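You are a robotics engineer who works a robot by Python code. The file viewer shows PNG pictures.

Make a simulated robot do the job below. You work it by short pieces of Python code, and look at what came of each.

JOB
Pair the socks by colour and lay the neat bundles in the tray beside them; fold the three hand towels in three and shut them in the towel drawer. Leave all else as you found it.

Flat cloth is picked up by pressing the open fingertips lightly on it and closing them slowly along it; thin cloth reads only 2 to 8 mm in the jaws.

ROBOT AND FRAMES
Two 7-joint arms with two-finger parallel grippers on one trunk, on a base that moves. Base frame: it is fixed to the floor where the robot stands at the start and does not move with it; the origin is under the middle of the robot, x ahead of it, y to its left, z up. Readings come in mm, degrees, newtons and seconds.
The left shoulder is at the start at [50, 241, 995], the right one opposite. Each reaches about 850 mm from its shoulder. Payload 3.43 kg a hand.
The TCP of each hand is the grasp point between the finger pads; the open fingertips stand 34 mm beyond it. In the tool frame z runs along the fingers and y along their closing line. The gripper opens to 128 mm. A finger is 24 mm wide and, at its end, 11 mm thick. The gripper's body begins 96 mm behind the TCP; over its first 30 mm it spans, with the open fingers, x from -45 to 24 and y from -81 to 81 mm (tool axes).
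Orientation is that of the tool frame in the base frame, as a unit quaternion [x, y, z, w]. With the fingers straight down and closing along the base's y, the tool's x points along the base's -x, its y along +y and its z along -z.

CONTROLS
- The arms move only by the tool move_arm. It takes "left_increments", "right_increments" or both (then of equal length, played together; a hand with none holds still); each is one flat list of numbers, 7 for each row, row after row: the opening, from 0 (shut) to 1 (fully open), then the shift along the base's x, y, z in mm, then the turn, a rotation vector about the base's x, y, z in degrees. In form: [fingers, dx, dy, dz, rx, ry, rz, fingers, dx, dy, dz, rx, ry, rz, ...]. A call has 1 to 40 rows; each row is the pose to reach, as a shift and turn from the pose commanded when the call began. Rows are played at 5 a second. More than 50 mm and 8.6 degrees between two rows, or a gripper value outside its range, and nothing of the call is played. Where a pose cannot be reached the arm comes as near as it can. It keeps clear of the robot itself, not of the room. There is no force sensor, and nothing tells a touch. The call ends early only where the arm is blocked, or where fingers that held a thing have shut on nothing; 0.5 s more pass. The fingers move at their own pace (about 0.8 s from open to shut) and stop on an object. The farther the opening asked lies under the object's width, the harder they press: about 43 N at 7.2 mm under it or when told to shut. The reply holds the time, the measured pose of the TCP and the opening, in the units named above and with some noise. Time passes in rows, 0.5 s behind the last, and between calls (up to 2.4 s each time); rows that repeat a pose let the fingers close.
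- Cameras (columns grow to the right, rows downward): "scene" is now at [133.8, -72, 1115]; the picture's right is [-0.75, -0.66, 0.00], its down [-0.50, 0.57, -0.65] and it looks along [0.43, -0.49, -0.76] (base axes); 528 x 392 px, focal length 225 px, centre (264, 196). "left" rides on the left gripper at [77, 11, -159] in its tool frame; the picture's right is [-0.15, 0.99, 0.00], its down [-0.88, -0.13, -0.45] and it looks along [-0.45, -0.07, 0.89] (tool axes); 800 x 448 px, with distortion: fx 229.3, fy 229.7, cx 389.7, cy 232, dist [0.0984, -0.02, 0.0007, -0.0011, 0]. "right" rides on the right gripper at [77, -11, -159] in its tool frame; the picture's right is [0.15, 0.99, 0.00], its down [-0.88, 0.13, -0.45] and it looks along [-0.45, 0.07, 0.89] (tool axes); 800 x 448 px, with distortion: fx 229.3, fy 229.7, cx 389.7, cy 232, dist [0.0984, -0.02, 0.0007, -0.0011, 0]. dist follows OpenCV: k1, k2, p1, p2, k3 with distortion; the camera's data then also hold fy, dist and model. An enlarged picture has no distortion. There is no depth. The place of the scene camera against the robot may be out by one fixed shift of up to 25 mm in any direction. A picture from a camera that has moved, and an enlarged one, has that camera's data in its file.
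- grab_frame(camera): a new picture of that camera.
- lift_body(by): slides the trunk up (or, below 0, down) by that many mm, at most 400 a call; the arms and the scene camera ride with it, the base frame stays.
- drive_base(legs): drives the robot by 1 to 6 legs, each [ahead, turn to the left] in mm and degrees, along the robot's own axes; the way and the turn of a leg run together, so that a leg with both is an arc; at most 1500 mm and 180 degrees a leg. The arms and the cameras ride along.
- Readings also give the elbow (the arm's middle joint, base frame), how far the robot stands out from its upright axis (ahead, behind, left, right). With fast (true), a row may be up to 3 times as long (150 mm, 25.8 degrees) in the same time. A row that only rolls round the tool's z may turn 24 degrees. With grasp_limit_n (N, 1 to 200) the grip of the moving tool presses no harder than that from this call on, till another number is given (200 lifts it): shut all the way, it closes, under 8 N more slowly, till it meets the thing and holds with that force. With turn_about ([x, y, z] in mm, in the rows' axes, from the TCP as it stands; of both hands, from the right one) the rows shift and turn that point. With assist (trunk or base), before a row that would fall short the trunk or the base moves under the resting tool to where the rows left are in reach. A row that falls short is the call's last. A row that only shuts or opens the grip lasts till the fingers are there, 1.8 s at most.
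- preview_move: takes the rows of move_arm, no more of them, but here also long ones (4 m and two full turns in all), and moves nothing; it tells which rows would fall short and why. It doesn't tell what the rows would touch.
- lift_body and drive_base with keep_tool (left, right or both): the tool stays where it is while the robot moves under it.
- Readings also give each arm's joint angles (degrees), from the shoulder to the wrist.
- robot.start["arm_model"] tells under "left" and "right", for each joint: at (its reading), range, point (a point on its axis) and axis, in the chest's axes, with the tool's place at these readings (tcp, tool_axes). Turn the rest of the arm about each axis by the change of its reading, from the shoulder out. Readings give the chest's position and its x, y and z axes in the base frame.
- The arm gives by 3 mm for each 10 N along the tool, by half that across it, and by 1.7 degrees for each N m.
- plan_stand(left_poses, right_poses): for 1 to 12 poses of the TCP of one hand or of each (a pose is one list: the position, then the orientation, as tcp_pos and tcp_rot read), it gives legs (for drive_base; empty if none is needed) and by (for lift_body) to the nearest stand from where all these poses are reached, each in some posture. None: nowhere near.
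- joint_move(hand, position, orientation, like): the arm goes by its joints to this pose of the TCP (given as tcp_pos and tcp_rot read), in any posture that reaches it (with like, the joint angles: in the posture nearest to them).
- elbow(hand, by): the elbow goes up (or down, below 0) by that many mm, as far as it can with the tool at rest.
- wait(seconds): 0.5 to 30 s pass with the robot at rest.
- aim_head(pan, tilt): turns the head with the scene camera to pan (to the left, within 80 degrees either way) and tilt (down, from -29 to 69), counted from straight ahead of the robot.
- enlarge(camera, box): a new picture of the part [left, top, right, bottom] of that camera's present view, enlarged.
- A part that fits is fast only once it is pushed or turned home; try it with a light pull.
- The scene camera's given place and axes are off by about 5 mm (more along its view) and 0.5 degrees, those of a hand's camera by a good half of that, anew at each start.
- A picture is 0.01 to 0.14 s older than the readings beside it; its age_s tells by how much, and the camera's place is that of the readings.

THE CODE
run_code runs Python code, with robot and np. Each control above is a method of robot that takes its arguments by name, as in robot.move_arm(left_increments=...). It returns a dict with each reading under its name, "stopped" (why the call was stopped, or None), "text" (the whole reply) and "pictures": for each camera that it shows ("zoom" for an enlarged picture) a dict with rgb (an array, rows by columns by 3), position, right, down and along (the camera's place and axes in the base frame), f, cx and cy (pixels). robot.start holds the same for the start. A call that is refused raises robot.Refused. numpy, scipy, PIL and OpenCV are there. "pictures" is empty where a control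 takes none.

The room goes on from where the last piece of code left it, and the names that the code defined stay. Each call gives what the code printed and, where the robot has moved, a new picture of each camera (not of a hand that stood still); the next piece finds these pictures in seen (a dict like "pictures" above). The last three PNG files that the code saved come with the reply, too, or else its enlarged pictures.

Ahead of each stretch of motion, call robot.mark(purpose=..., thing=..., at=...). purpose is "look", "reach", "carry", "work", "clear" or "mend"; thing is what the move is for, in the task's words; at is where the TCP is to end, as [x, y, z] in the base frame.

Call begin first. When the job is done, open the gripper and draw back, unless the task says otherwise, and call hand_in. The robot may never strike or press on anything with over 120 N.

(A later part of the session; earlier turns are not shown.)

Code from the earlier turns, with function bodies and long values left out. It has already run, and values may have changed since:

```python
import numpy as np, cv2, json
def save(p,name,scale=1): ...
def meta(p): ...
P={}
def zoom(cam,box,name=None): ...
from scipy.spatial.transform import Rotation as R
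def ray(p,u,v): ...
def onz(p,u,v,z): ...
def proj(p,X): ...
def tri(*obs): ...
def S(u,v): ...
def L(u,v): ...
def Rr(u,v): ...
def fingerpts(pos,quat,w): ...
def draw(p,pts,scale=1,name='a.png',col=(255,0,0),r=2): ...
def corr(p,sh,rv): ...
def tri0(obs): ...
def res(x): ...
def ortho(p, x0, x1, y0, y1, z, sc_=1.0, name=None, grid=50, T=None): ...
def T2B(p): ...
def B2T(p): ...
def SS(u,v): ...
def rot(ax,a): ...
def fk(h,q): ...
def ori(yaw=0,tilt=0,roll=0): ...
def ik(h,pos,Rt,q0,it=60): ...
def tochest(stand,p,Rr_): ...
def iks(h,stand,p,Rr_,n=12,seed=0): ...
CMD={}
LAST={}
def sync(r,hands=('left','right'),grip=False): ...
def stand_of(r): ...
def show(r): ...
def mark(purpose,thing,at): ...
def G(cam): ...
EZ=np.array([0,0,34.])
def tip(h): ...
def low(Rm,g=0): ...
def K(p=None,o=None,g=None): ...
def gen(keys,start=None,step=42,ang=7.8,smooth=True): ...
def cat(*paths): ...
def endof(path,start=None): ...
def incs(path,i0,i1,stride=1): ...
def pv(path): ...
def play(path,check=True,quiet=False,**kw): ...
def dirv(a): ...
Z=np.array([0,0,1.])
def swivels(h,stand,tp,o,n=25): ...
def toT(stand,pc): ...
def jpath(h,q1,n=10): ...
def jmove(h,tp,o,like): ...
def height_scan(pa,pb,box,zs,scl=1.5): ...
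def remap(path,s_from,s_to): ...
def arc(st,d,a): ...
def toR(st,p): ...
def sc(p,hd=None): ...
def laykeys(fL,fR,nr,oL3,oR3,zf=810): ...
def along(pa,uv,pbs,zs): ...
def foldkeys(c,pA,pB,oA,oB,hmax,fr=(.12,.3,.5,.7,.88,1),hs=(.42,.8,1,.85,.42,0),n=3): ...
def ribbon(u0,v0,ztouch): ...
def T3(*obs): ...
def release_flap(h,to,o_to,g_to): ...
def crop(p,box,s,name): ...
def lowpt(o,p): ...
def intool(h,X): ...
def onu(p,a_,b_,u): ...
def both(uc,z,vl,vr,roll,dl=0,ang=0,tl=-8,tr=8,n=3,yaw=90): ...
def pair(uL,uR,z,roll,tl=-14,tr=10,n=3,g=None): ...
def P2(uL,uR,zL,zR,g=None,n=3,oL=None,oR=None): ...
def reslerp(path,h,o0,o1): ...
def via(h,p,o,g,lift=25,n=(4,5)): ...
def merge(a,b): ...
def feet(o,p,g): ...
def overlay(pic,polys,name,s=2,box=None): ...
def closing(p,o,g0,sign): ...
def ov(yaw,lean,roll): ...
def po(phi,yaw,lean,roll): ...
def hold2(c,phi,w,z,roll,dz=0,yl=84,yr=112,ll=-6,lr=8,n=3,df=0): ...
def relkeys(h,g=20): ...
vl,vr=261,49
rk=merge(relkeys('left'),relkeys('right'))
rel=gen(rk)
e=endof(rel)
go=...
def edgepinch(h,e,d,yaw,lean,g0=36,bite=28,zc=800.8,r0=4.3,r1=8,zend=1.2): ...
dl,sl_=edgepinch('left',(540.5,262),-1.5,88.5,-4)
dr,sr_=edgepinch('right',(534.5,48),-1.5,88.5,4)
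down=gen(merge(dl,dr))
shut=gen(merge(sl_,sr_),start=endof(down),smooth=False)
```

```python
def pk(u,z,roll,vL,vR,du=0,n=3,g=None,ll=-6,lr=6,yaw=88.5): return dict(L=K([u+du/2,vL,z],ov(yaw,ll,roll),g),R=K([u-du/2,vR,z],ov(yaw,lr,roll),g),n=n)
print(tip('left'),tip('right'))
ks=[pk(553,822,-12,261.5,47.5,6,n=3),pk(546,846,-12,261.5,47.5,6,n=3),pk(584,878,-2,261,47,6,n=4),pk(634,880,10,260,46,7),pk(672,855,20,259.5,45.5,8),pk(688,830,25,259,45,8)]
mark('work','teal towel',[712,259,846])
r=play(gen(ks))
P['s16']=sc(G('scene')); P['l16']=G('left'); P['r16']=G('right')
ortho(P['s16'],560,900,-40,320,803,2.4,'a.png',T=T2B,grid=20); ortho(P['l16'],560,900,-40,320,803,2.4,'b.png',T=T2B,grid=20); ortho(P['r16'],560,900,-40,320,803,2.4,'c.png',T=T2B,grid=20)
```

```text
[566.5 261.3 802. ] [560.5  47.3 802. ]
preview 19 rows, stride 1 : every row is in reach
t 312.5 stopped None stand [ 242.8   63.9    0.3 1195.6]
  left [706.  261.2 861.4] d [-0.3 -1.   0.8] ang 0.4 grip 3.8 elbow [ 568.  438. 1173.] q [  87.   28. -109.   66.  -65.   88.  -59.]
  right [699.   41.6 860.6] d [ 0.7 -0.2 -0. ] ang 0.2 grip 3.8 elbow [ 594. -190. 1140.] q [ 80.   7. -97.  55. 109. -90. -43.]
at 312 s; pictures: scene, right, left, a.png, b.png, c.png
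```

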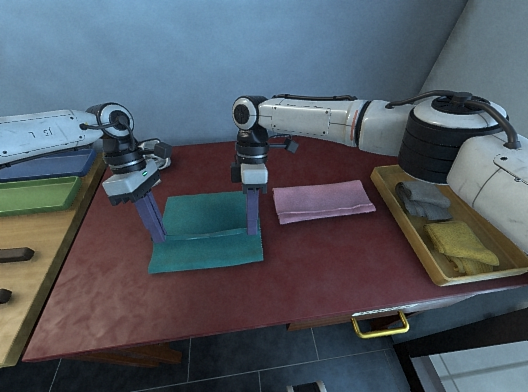

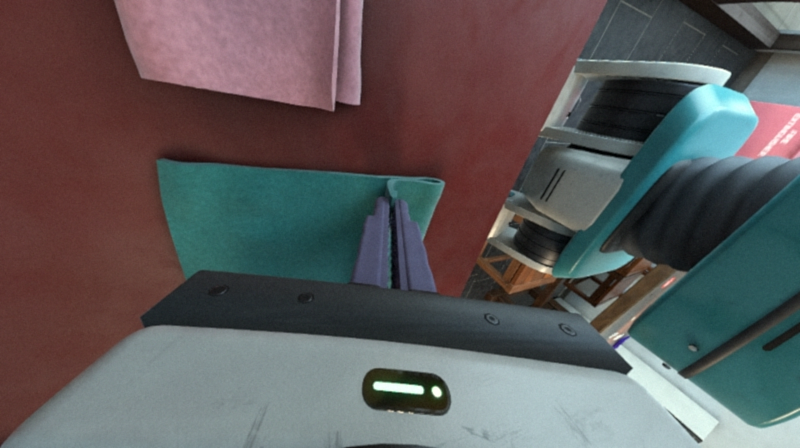

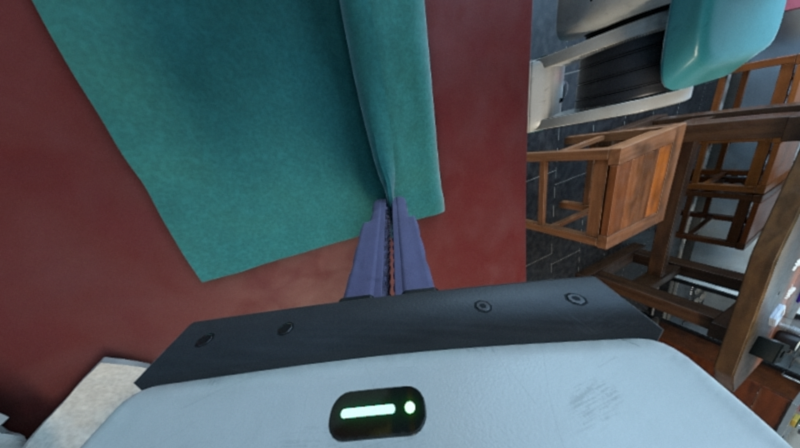

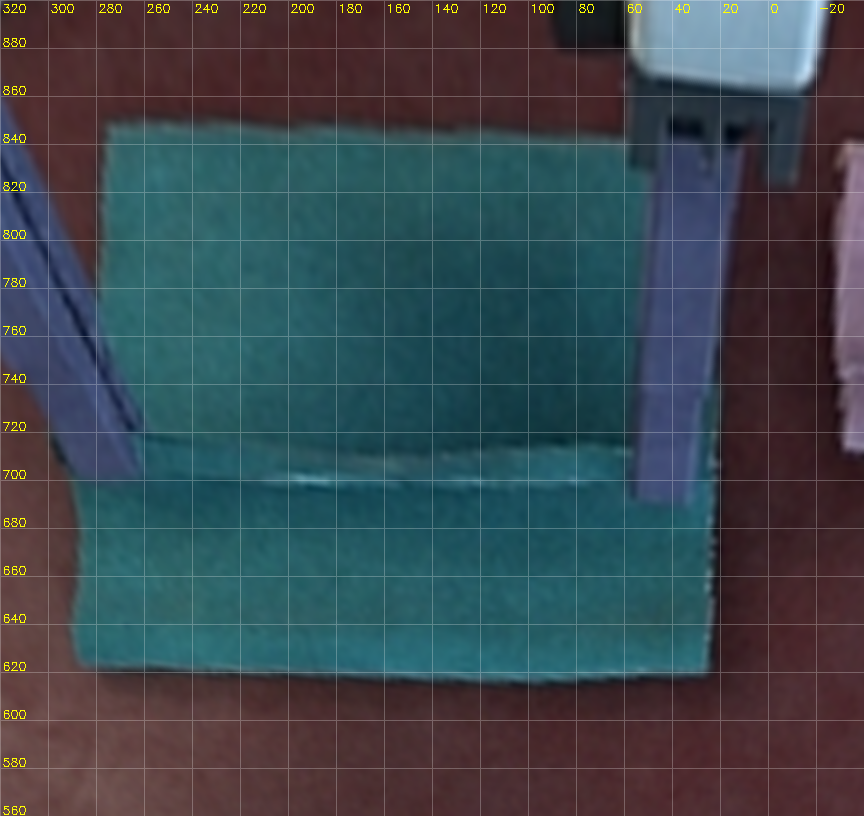

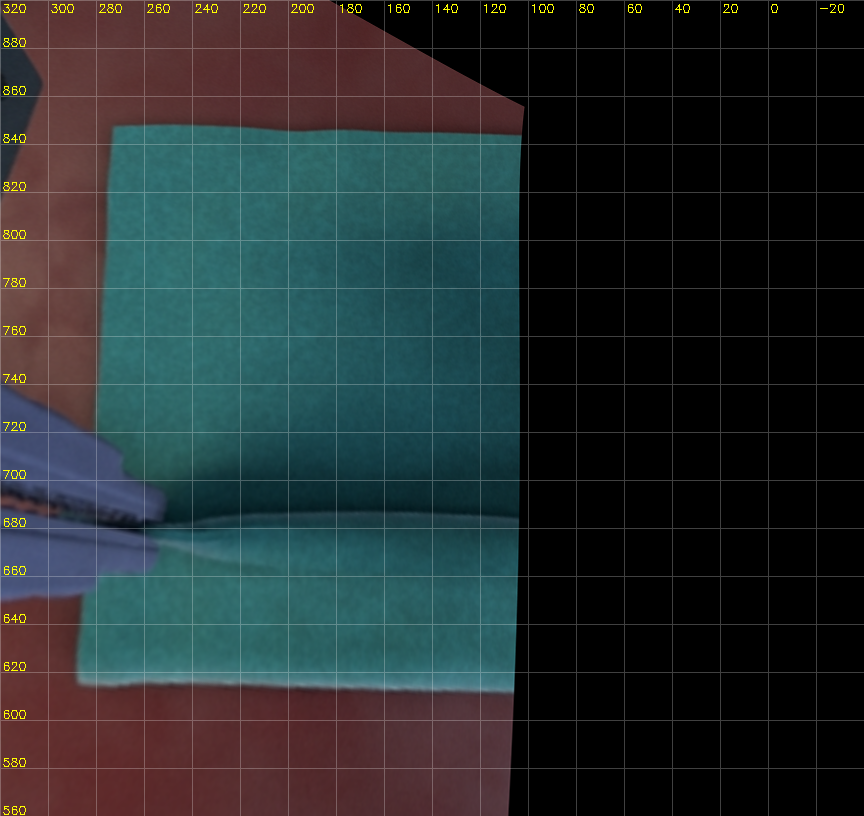

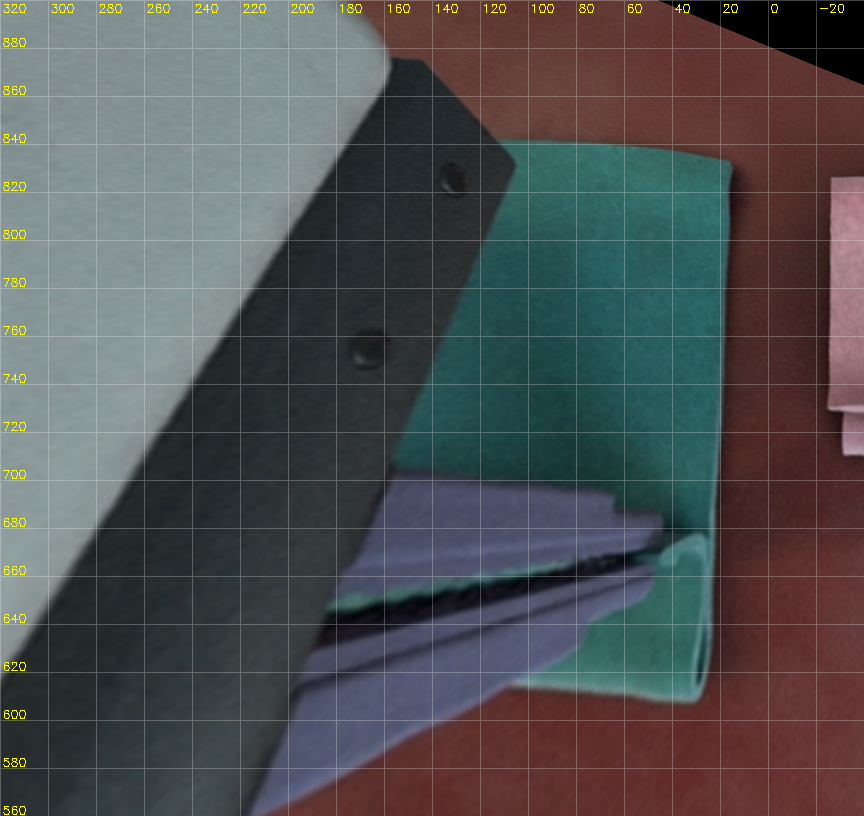

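```python
fin=gen([pk(702,816,26,257,44,10,n=3)])
sv=dict(CMD)
for h in fin: p_,o_,g_=fin[h][-1]; CMD[h]=(p_-o_.apply(EZ),o_,g_)
rk=merge(relkeys('left',18),relkeys('right',18)); CMD.update(sv)
for k,roll in zip(rk,(25,21,14)):
    k['L']=(k['L'][0],ov(88.5,-6,roll),k['L'][2]); k['R']=(k['R'][0],ov(88.5,6,roll),k['R'][2])
rel=gen(rk,start=endof(fin))
dl,sl_=edgepinch('left',(847.5,251),178,88,-4); dr,sr_=edgepinch('right',(837,39),177,87,6)
go=gen([dict(L=K(dl[0]['L'][0]+Z*22,dl[0]['L'][1],36),R=K(dr[0]['R'][0]+Z*22,dr[0]['R'][1],36),n=4)],start=endof(rel))
down=gen(merge(dl,dr),start=endof(go)); shut=gen(merge(sl_,sr_),start=endof(down),smooth=False)
if pv(cat(fin,rel,go,down,shut)):
    mark('work','teal towel',[722,257,846]); play(fin,quiet=True,check=False)
    mark('reach','teal towel',[840,251,870]); r=play(cat(rel,go),check=False)
    P['s16']=sc(G('scene')); P['l16']=G('left'); P['r16']=G('right')
    ortho(P['s16'],560,900,-40,320,803,2.4,'a.png',T=T2B,grid=20); ortho(P['l16'],560,900,-40,320,803,2.4,'b.png',T=T2B,grid=20); ortho(P['r16'],560,900,-40,320,803,2.4,'c.png',T=T2B,grid=20)
```

```text
preview 32 rows, stride 1 : every row is in reach
t 316.7 stopped None stand [ 242.8   63.9    0.3 1196.8]
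  left [840.1 253.4 868.8] d [-0.  -0.2  0.2] ang 0.4 grip 35.8 elbow [ 589.  378. 1173.] q [  86.   16. -106.   43.  -74.   79.  -67.]
  right [829.5  35.8 868. ] d [ 0.1 -0.1 -0.5] ang 0.6 grip 35.8 elbow [ 596. -147. 1153.] q [ 82.  -1. -96.  34.  99. -80. -52.]
at 317 s; pictures: scene, right, left, a.png, b.png, c.png
```

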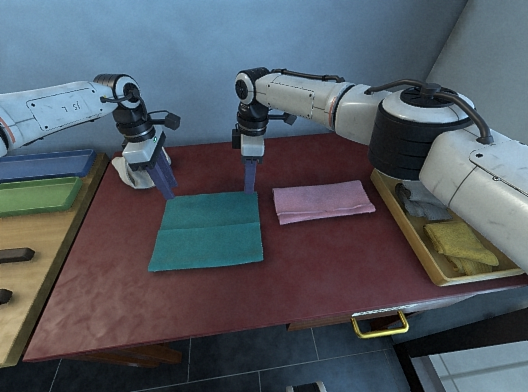

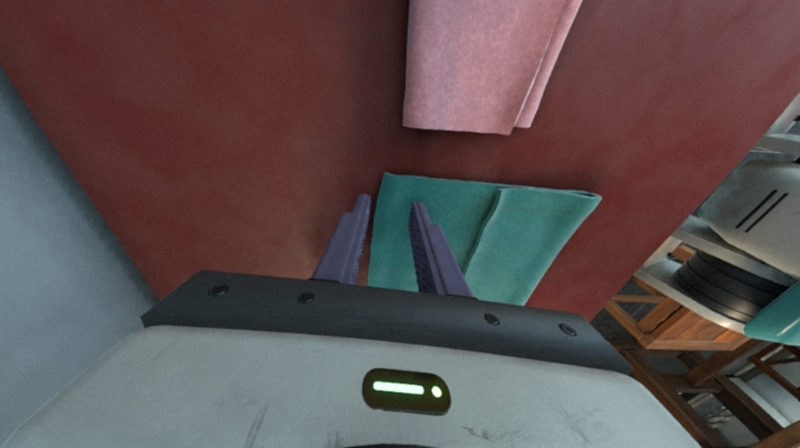

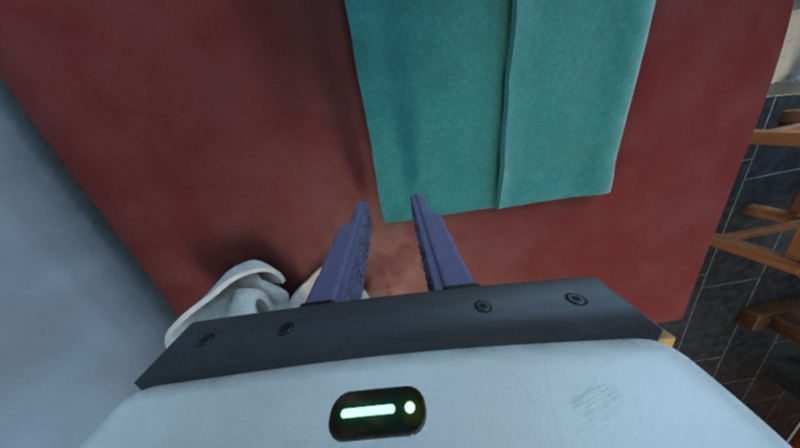

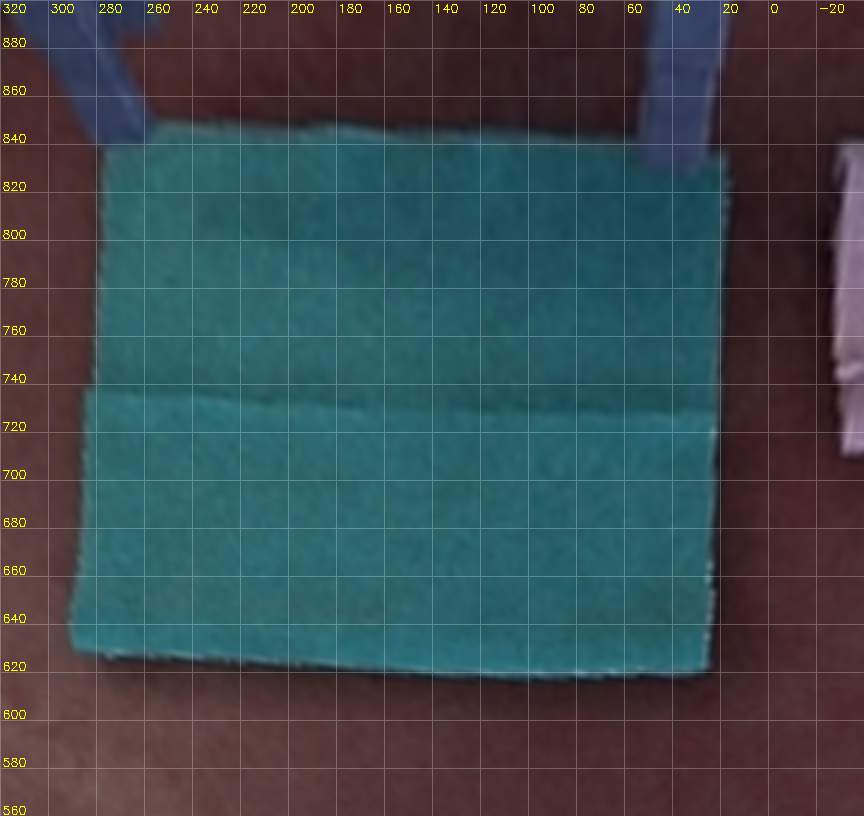

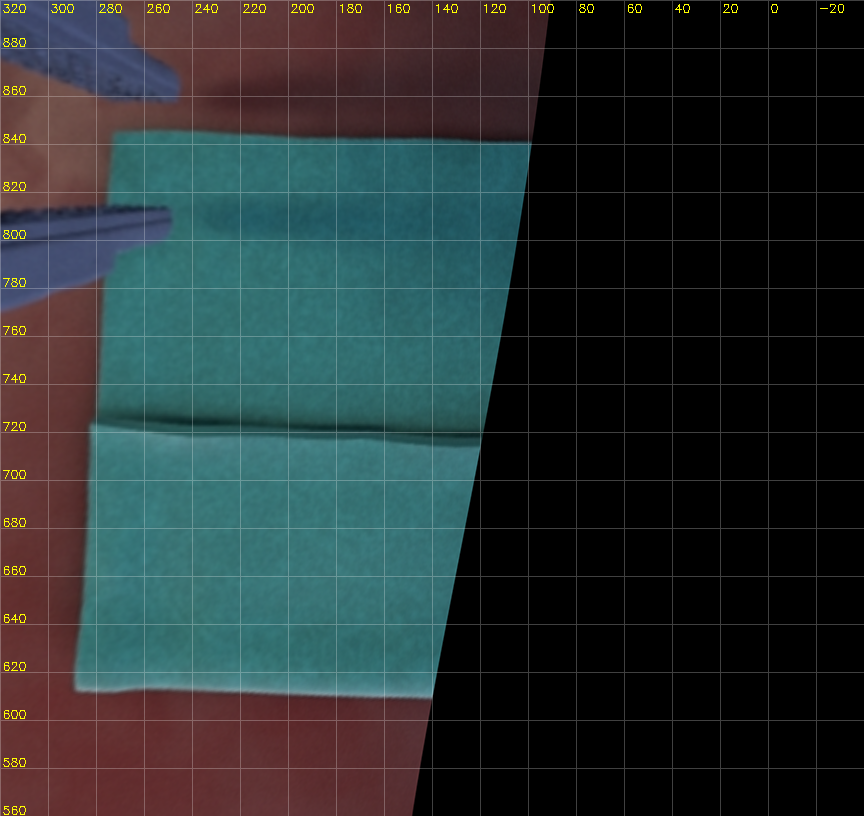

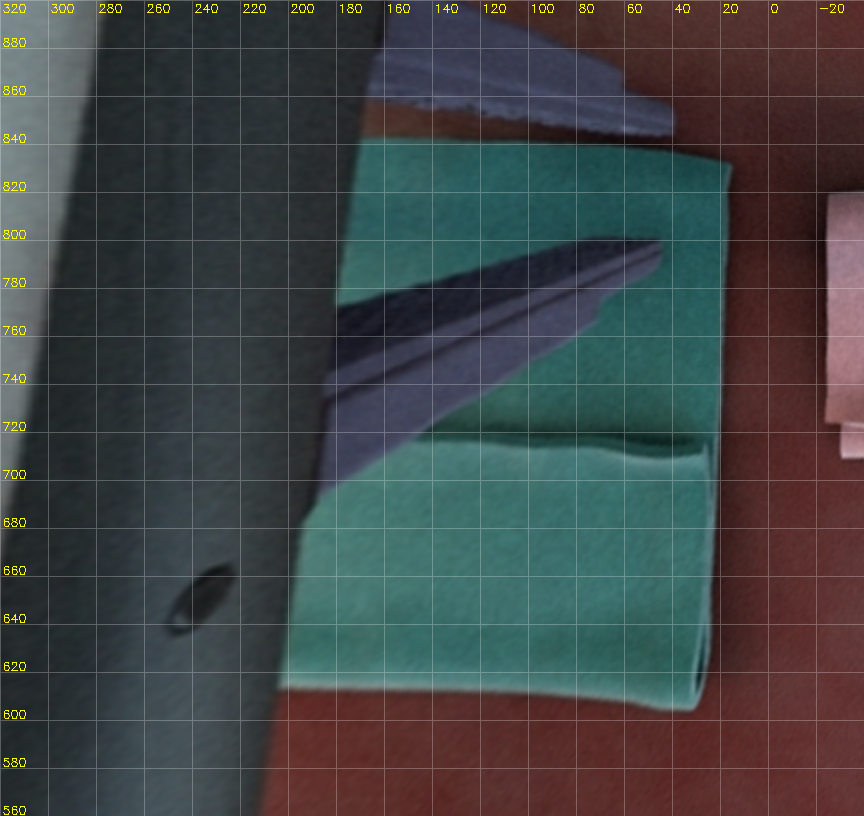

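```python
dl,sl_=edgepinch('left',(846,251),178,88,-4); dr,sr_=edgepinch('right',(836.5,39),176,86,6)
down=gen(merge(dl,dr)); shut=gen(merge(sl_,sr_),start=endof(down),smooth=False)
mark('reach','teal towel',[824,251,836])
r=play(cat(down,shut))
save(zoom('left',[310,130,470,260]),'a.png'); save(zoom('right',[310,130,470,260]),'b.png')
```

```text
preview 17 rows, stride 1 : every row is in reach
t 320.3 stopped None stand [ 242.8   63.9    0.3 1196.7]
  left [824.4 253.8 836.6] d [-0.4 -0.3  1. ] ang 0.6 grip 4.0 elbow [ 589.  368. 1153.] q [  83.   14. -106.   39.  -74.   80.  -69.]
  right [815.5  36.8 836.2] d [ 0.5 -0.1  0.7] ang 0.6 grip 4.0 elbow [ 590. -132. 1132.] q [ 78.  -4. -95.  28.  98. -81. -54.]
at 320 s; pictures: scene, right, left, a.png, b.png
```

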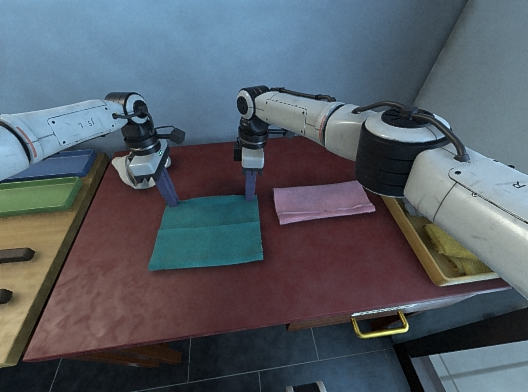

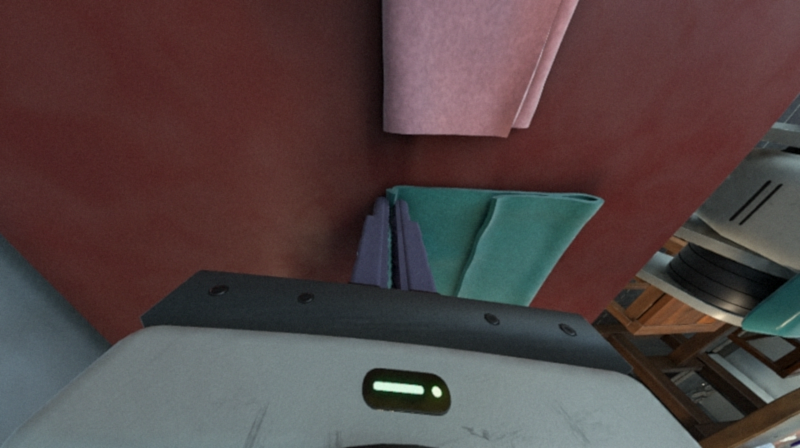

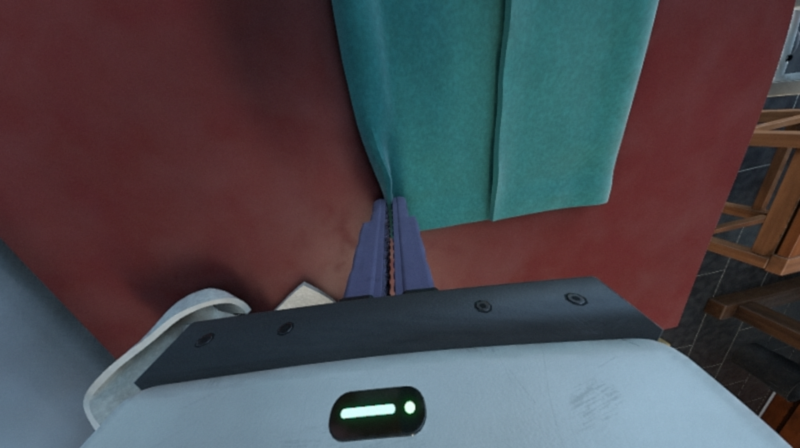

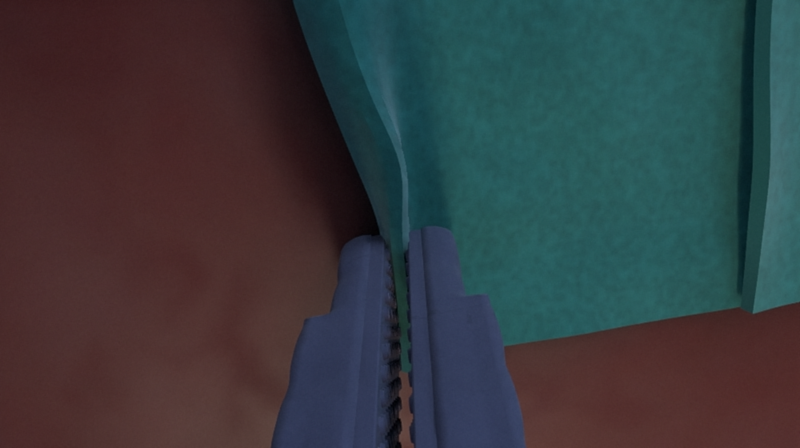

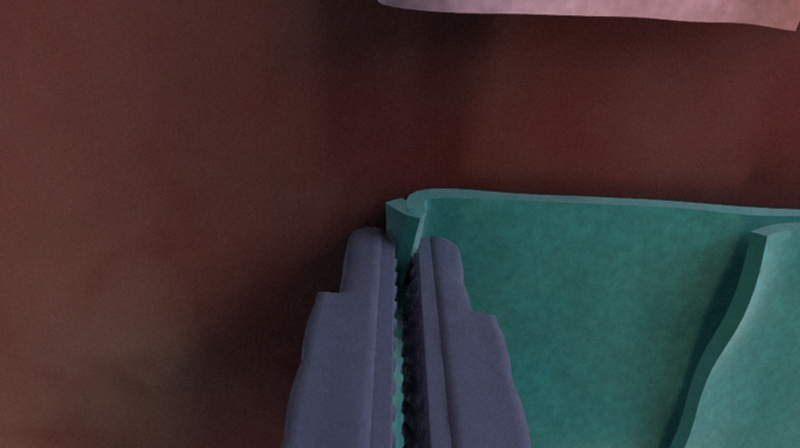

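```python
F_=841.3
ks=[pk(F_-33,830,4,252.5,40.5,9.5,n=3,yaw=87.5),pk(F_-68,864,-5,254,42,9.5,yaw=87.5),pk(F_-116,873,-14,256,44,9.5,yaw=87.5),pk(F_-165,854,-23,257.5,45.5,9.5,yaw=87.5),pk(F_-190,833,-28,258.5,46.5,9.5,yaw=87.5),pk(F_-189,821,-28,258.5,46.5,9.5,n=2,yaw=87.5)]
fold=gen(ks)
def relafter(path,rolls,g=18,yaw=87.5,ll=-6,lr=6):
    sv=dict(CMD)
    for h in path: p_,o_,g_=path[h][-1]; CMD[h]=(p_-o_.apply(EZ),o_,g_)
    rk=merge(relkeys('left',g),relkeys('right',g)); CMD.update(sv)
    for k,roll in zip(rk,rolls):
        k['L']=(k['L'][0],ov(yaw,ll,roll),k['L'][2]); k['R']=(k['R'][0],ov(yaw,lr,roll),k['R'][2])
    return gen(rk,start=endof(path))
rel=relafter(fold,(-27,-22,-13))
if pv(cat(fold,rel)):
    mark('work','teal towel',[641,261,851]); play(fold,quiet=True,check=False)
    mark('clear','teal towel',rel['left'][-1][0]+Z*33); r=play(rel,check=False)
    P['s16']=sc(G('scene')); P['l16']=G('left'); P['r16']=G('right')
    ortho(P['s16'],560,900,-40,320,812,2.4,'a.png',T=T2B,grid=20); ortho(P['l16'],560,900,-40,320,812,2.4,'b.png',T=T2B,grid=20); ortho(P['r16'],560,900,-40,320,812,2.4,'c.png',T=T2B,grid=20)
```

```text
preview 25 rows, stride 1 : every row is in reach
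t 326.1 stopped None stand [ 242.8   63.9    0.3 1197.9]
  left [609.7 269.7 903.2] d [-0.6 -0.   0.3] ang 0.4 grip 17.6 elbow [ 462.  561. 1230.] q [ 104.   58. -120.  133. -110.   63.  -12.]
  right [601.6  35.2 903.1] d [ 0.8 -0.1  0.2] ang 0.4 grip 17.6 elbow [ 582. -277. 1214.] q [  94.   23. -108.  123.   70.  -71.   18.]
at 326 s; pictures: scene, right, left, a.png, b.png, c.png
```

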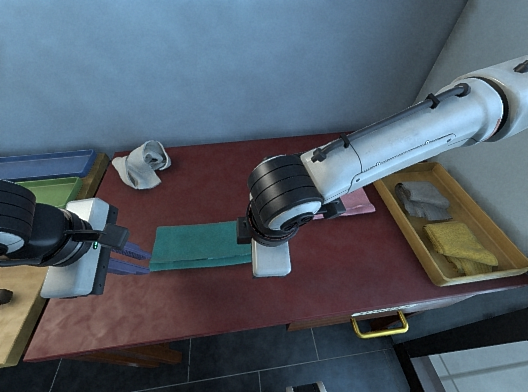

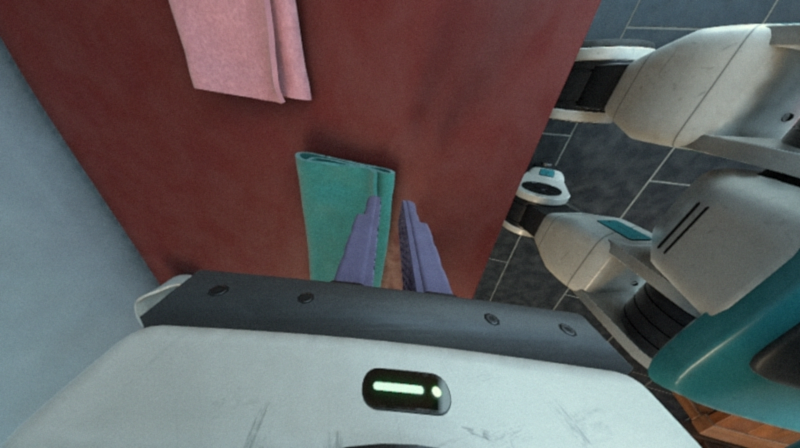

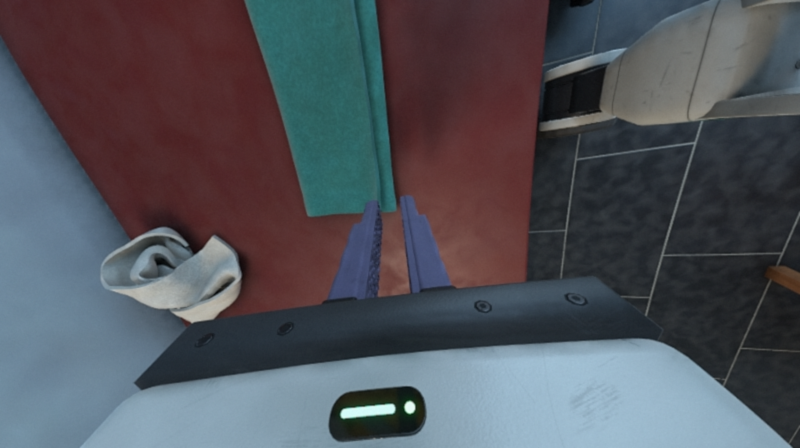

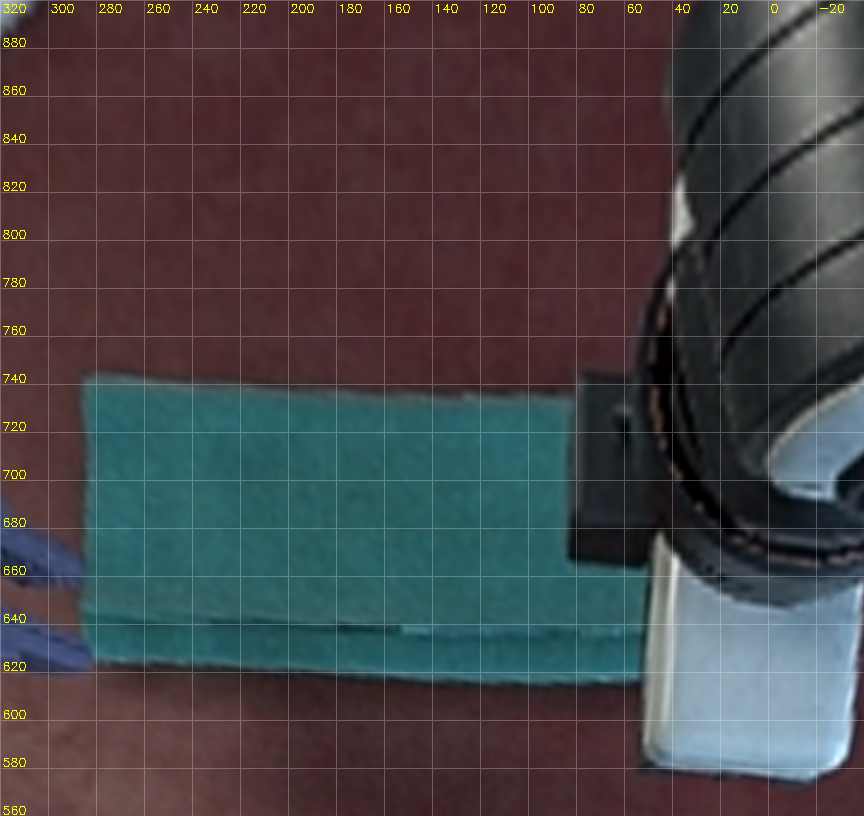

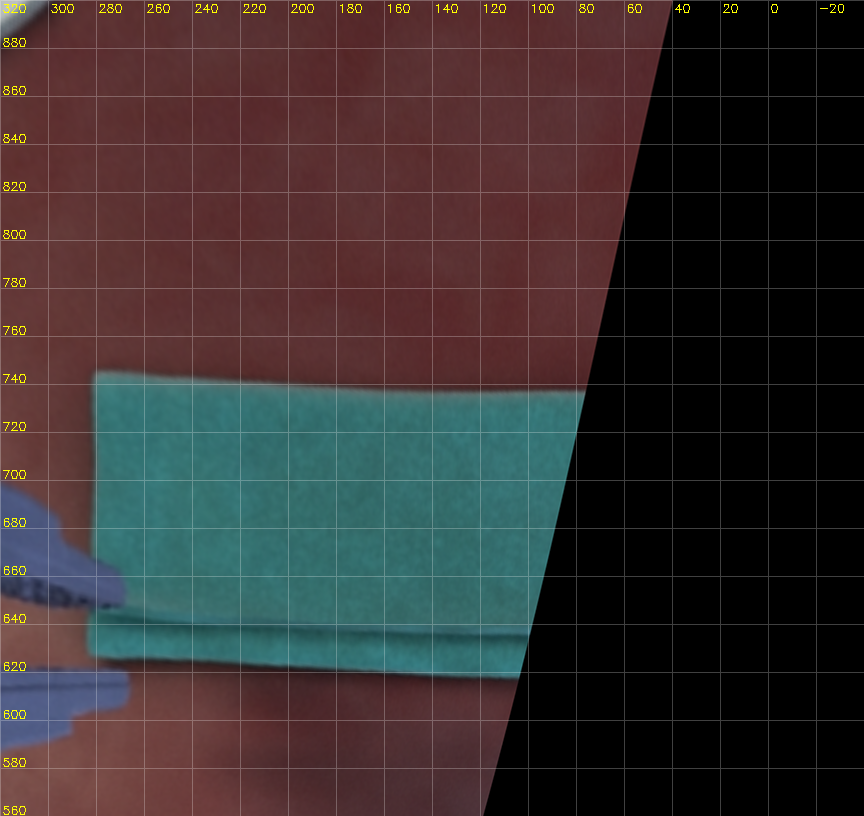

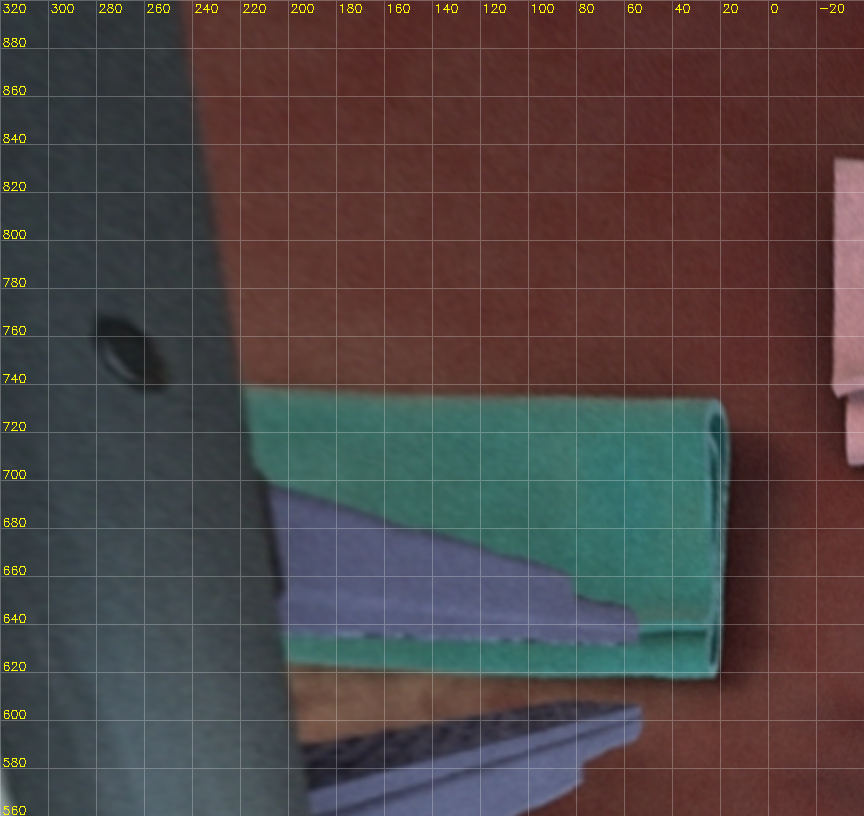

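```python
save(zoom('right',[440,0,800,320]),'a.png',1.6); save(zoom('left',[490,0,800,330]),'b.png',1.6)
r=robot.aim_head(pan=35,tilt=62); P['s17']=sc(G('scene')); save(P['s17'],'c.png',2)
print(LAST['stands out'])
```

```text
[420.0, 280.0, 560.0, 410.0]
at 328 s; pictures: scene, a.png, b.png, c.png
```

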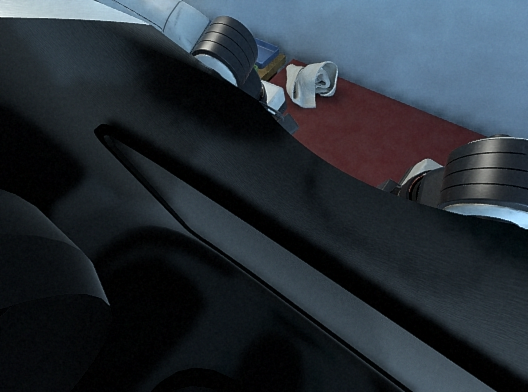

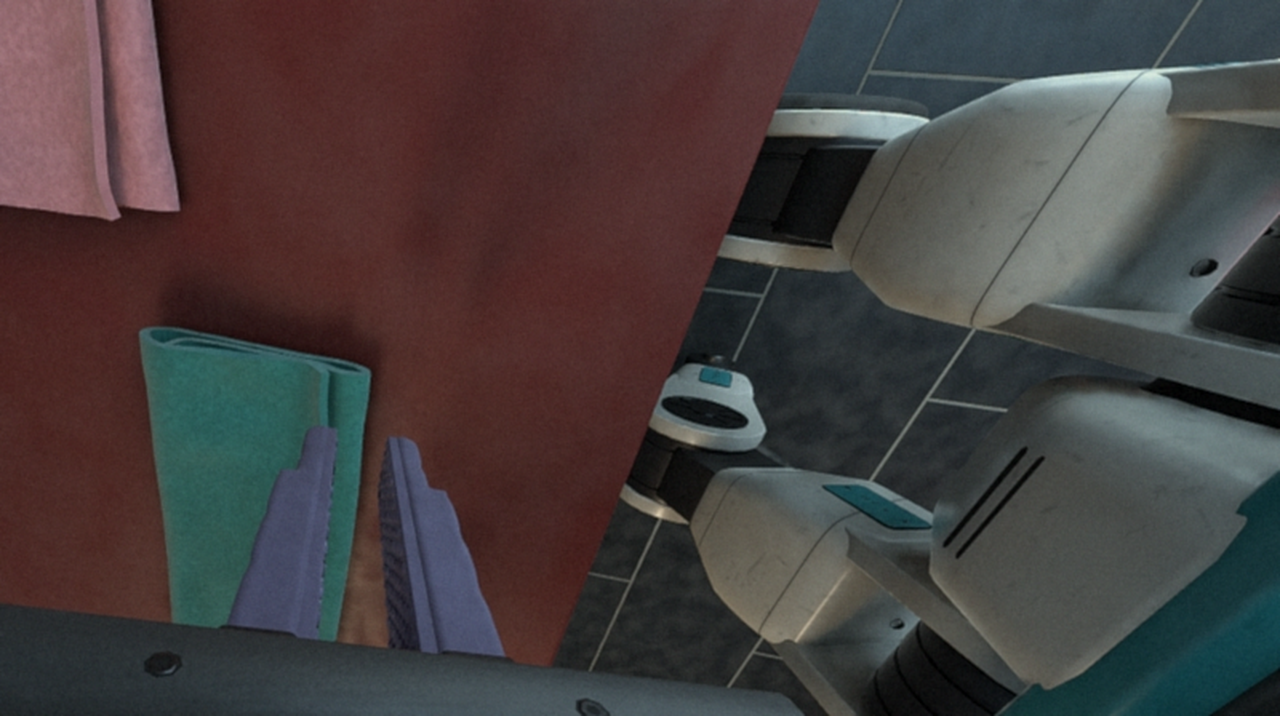

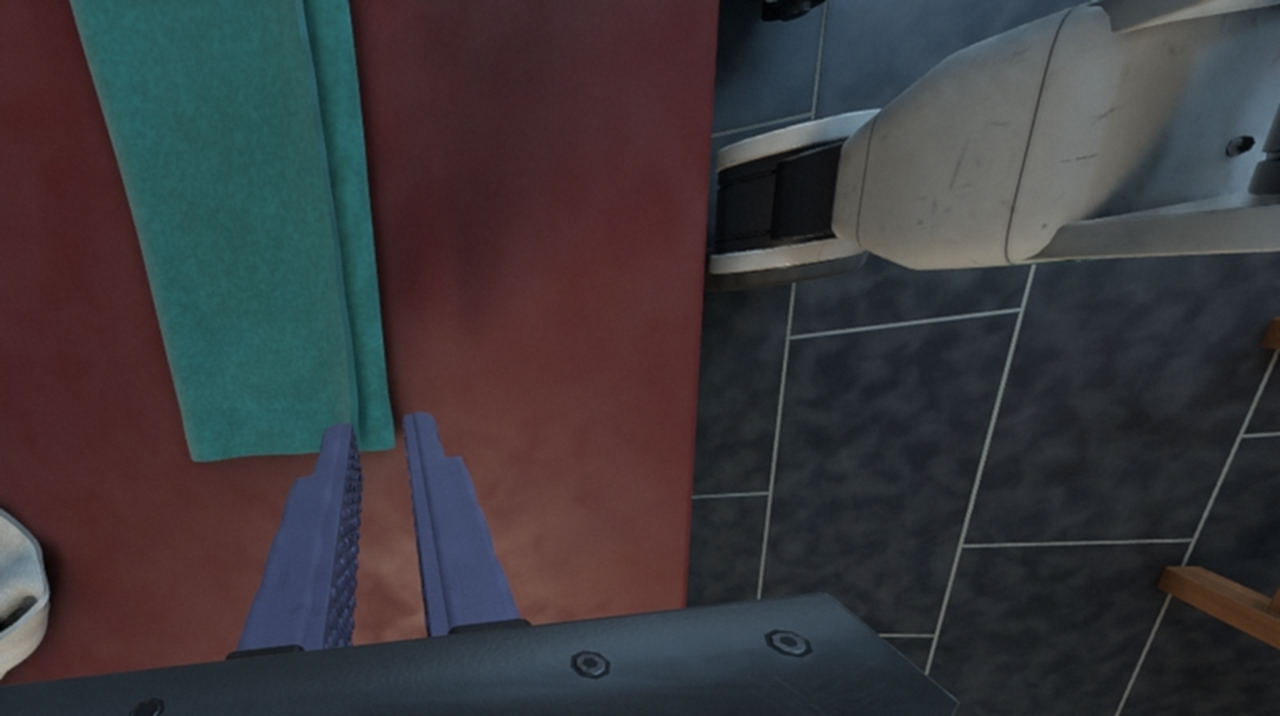

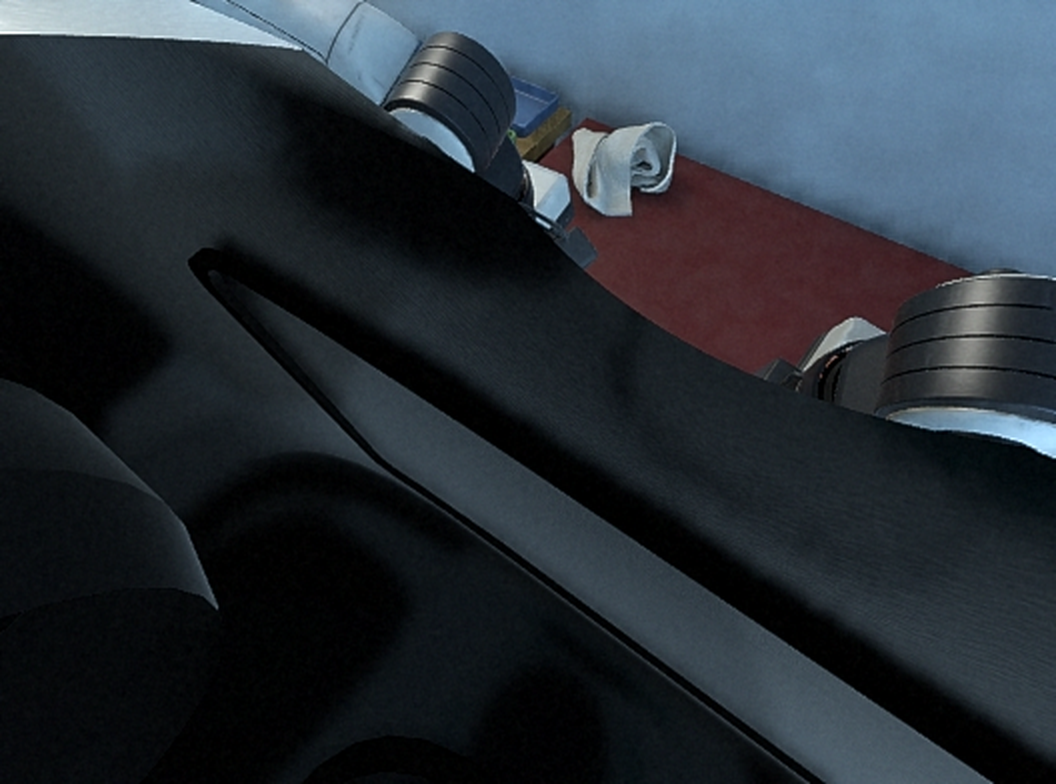

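```python
r=robot.aim_head(pan=8,tilt=48)
zb=zoom('left',[490,0,800,330]); za=zoom('right',[440,0,800,320])
print('stool feet',B2T(onz(zb,1165/1.6,583/1.6,0)),B2T(onz(zb,1268/1.6,335/1.6,0)))
print('left wheel outer',[B2T(onz(zb,760/1.6,290/1.6,z)) for z in (100,200)])
print('left knee',T3((zb,780/1.6,195/1.6),(za,672/1.6,490/1.6)))
P['s17']=sc(G('scene')); save(P['s17'],'c.png',2)
P['w4']=zoom('left',[90,215,260,335]); save(P['w4'],'a.png',2)
w3=P['w3']
print('c4',T3((w3,755/2,218/2),(P['w1'],503/2,540/2)))
print('c1',T3((w3,755/2,800/2),(P['w1'],1073/2,128/2),(P['tw'],361,320)))
```

```text
stool feet [-457.   879.8    0. ] [-453.  470.    0.]
left wheel outer [array([219.8, 299.4, 100. ]), array([255.3, 289.9, 200. ])]
left knee (array([361.8, 189.9, 528.9]), [2.3, 2.3])
c4 (array([1028.3,  400.6,  810.6]), [3.0, 3.0])
c1 (array([910. , 300.7, 809.4]), [1.5, 3.3, 2.7])
at 329 s; pictures: scene, c.png, a.png
```

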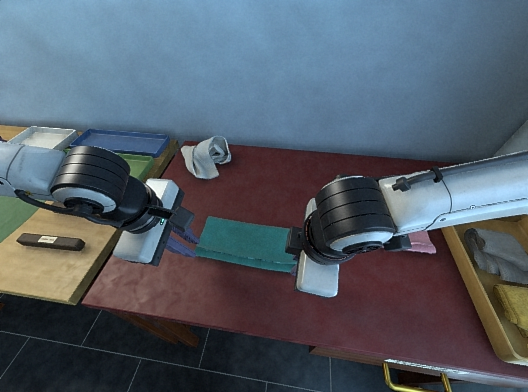

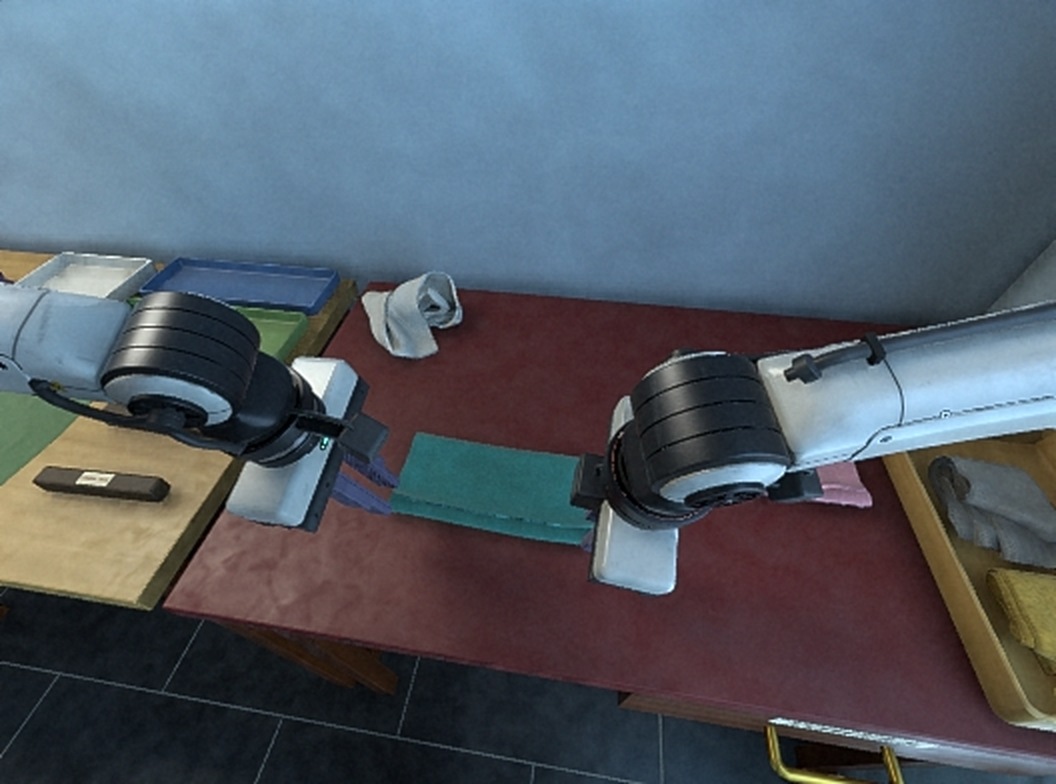

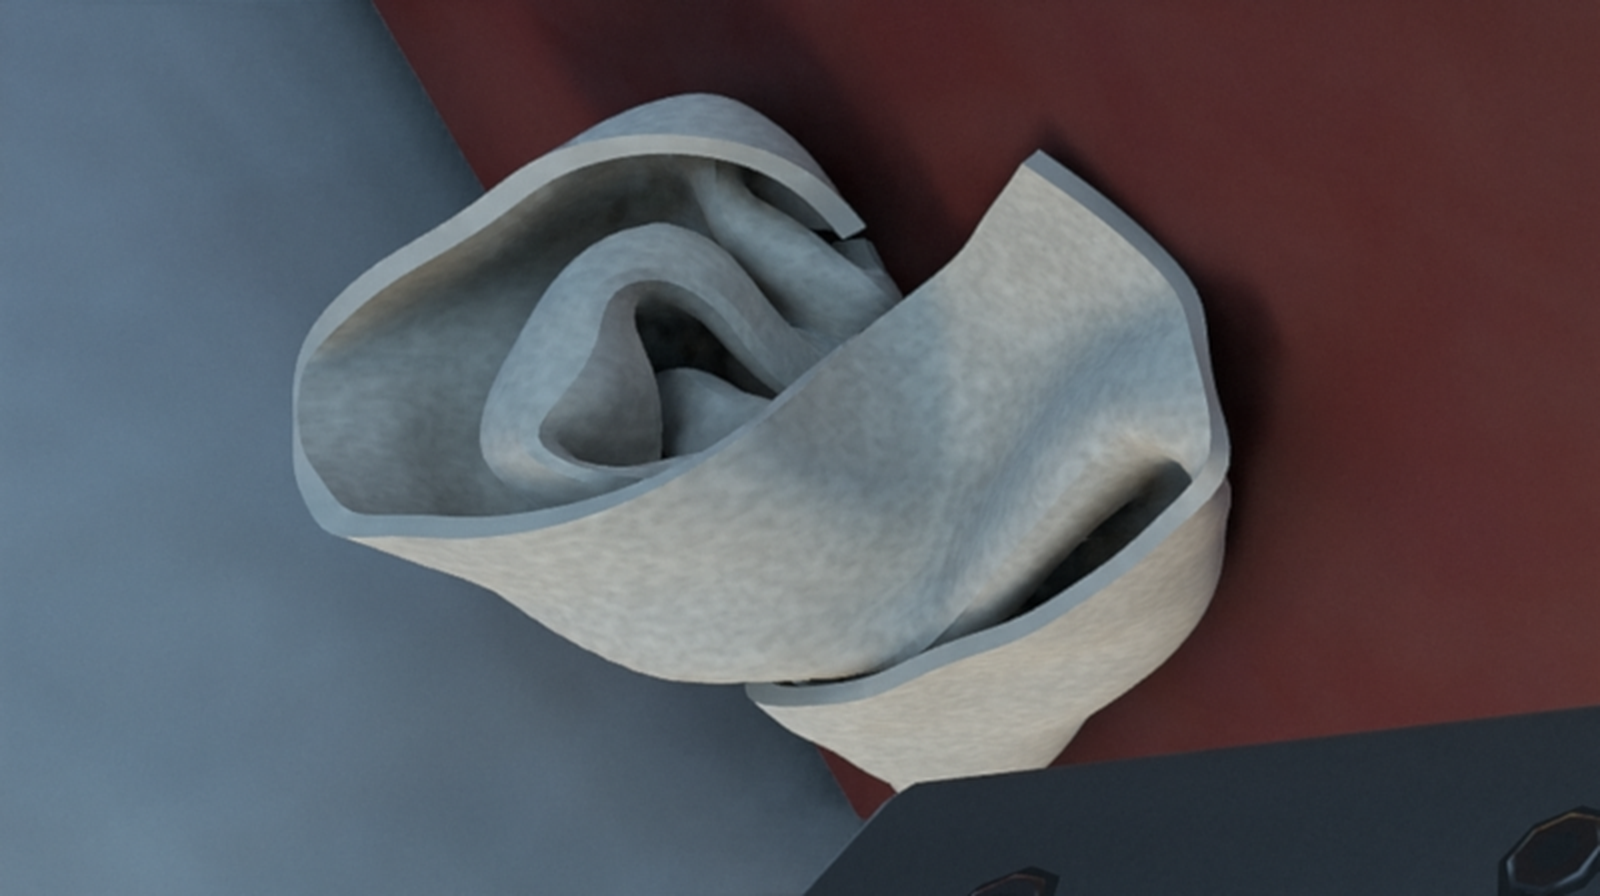

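```python
st0=stand_of(LAST); st1=arc(st0,133,4)
cur={h:[(tip(h),CMD[h][1],CMD[h][2])] for h in CMD}; after=remap(cur,st0,st1); start={h:after[h][0] for h in after}
pL=np.array([1010,418,895.]); oLp=ori(22,10,0); pR=np.array([845,205,880.]); oRp=ori(130,0,-14)
def wk(): return [dict(L=K([880,385,935],ori(55,4,-6),32),R=K([790,130,885],ori(110,3,-13),30),n=5),dict(L=K(pL,oLp,46),R=K(pR,oRp,42),n=6)]
print(st1,pv(remap(gen(wk(),start=start),st1,st0)))
```

```text
preview 12 rows, stride 1 : every row is in reach
[ 375.7   69.3    4.3 1197.9] True
at 329 s; pictures: scene
```

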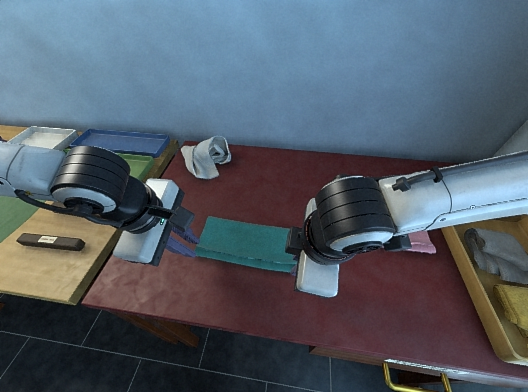

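```python
mark('reach','white towel',pL+Z*34)
r=robot.drive_base(legs=[[133,4]]); sync(r); show(r)
r=play(gen(wk())); sync(r)
P['l17']=zoom('left',[270,60,530,300]); save(P['l17'],'a.png',2)
P['r17']=G('right'); P['s17']=sc(G('scene'))
```

```text
t 335.5 stopped stopped in leg 1: the robot was blocked; the commanded pose is now the measured one stand [ 321.5   69.5    2.5 1197.9]
  left [685.4 287.6 902.7] d [0. 0. 0.] ang 0.0 grip 17.6 elbow [ 526.  572. 1230.] q [ 104.   58. -120.  133. -110.   63.  -12.]
  right [687.2  53.  902.7] d [0. 0. 0.] ang 0.0 grip 17.6 elbow [ 681. -260. 1213.] q [  94.   23. -108.  123.   70.  -71.   18.]
preview 13 rows, stride 1 : every row is in reach
t 339.1 stopped None stand [ 321.9   69.6    2.4 1197.9]
  left [1003.5  415.3  928.3] d [-1.  -0.5 -0.2] ang 0.1 grip 45.6 elbow [ 668.  360. 1180.] q [  88.   10. -108.    9.  -76.   76. -161.]
  right [838.7 199.6 913. ] d [-0.  -0.1  0. ] ang 0.1 grip 42.6 elbow [ 690. -114. 1198.] q [  91.   -4. -102.   67.   87.  -67.  -54.]
at 339 s; pictures: scene, right, left, a.png
```

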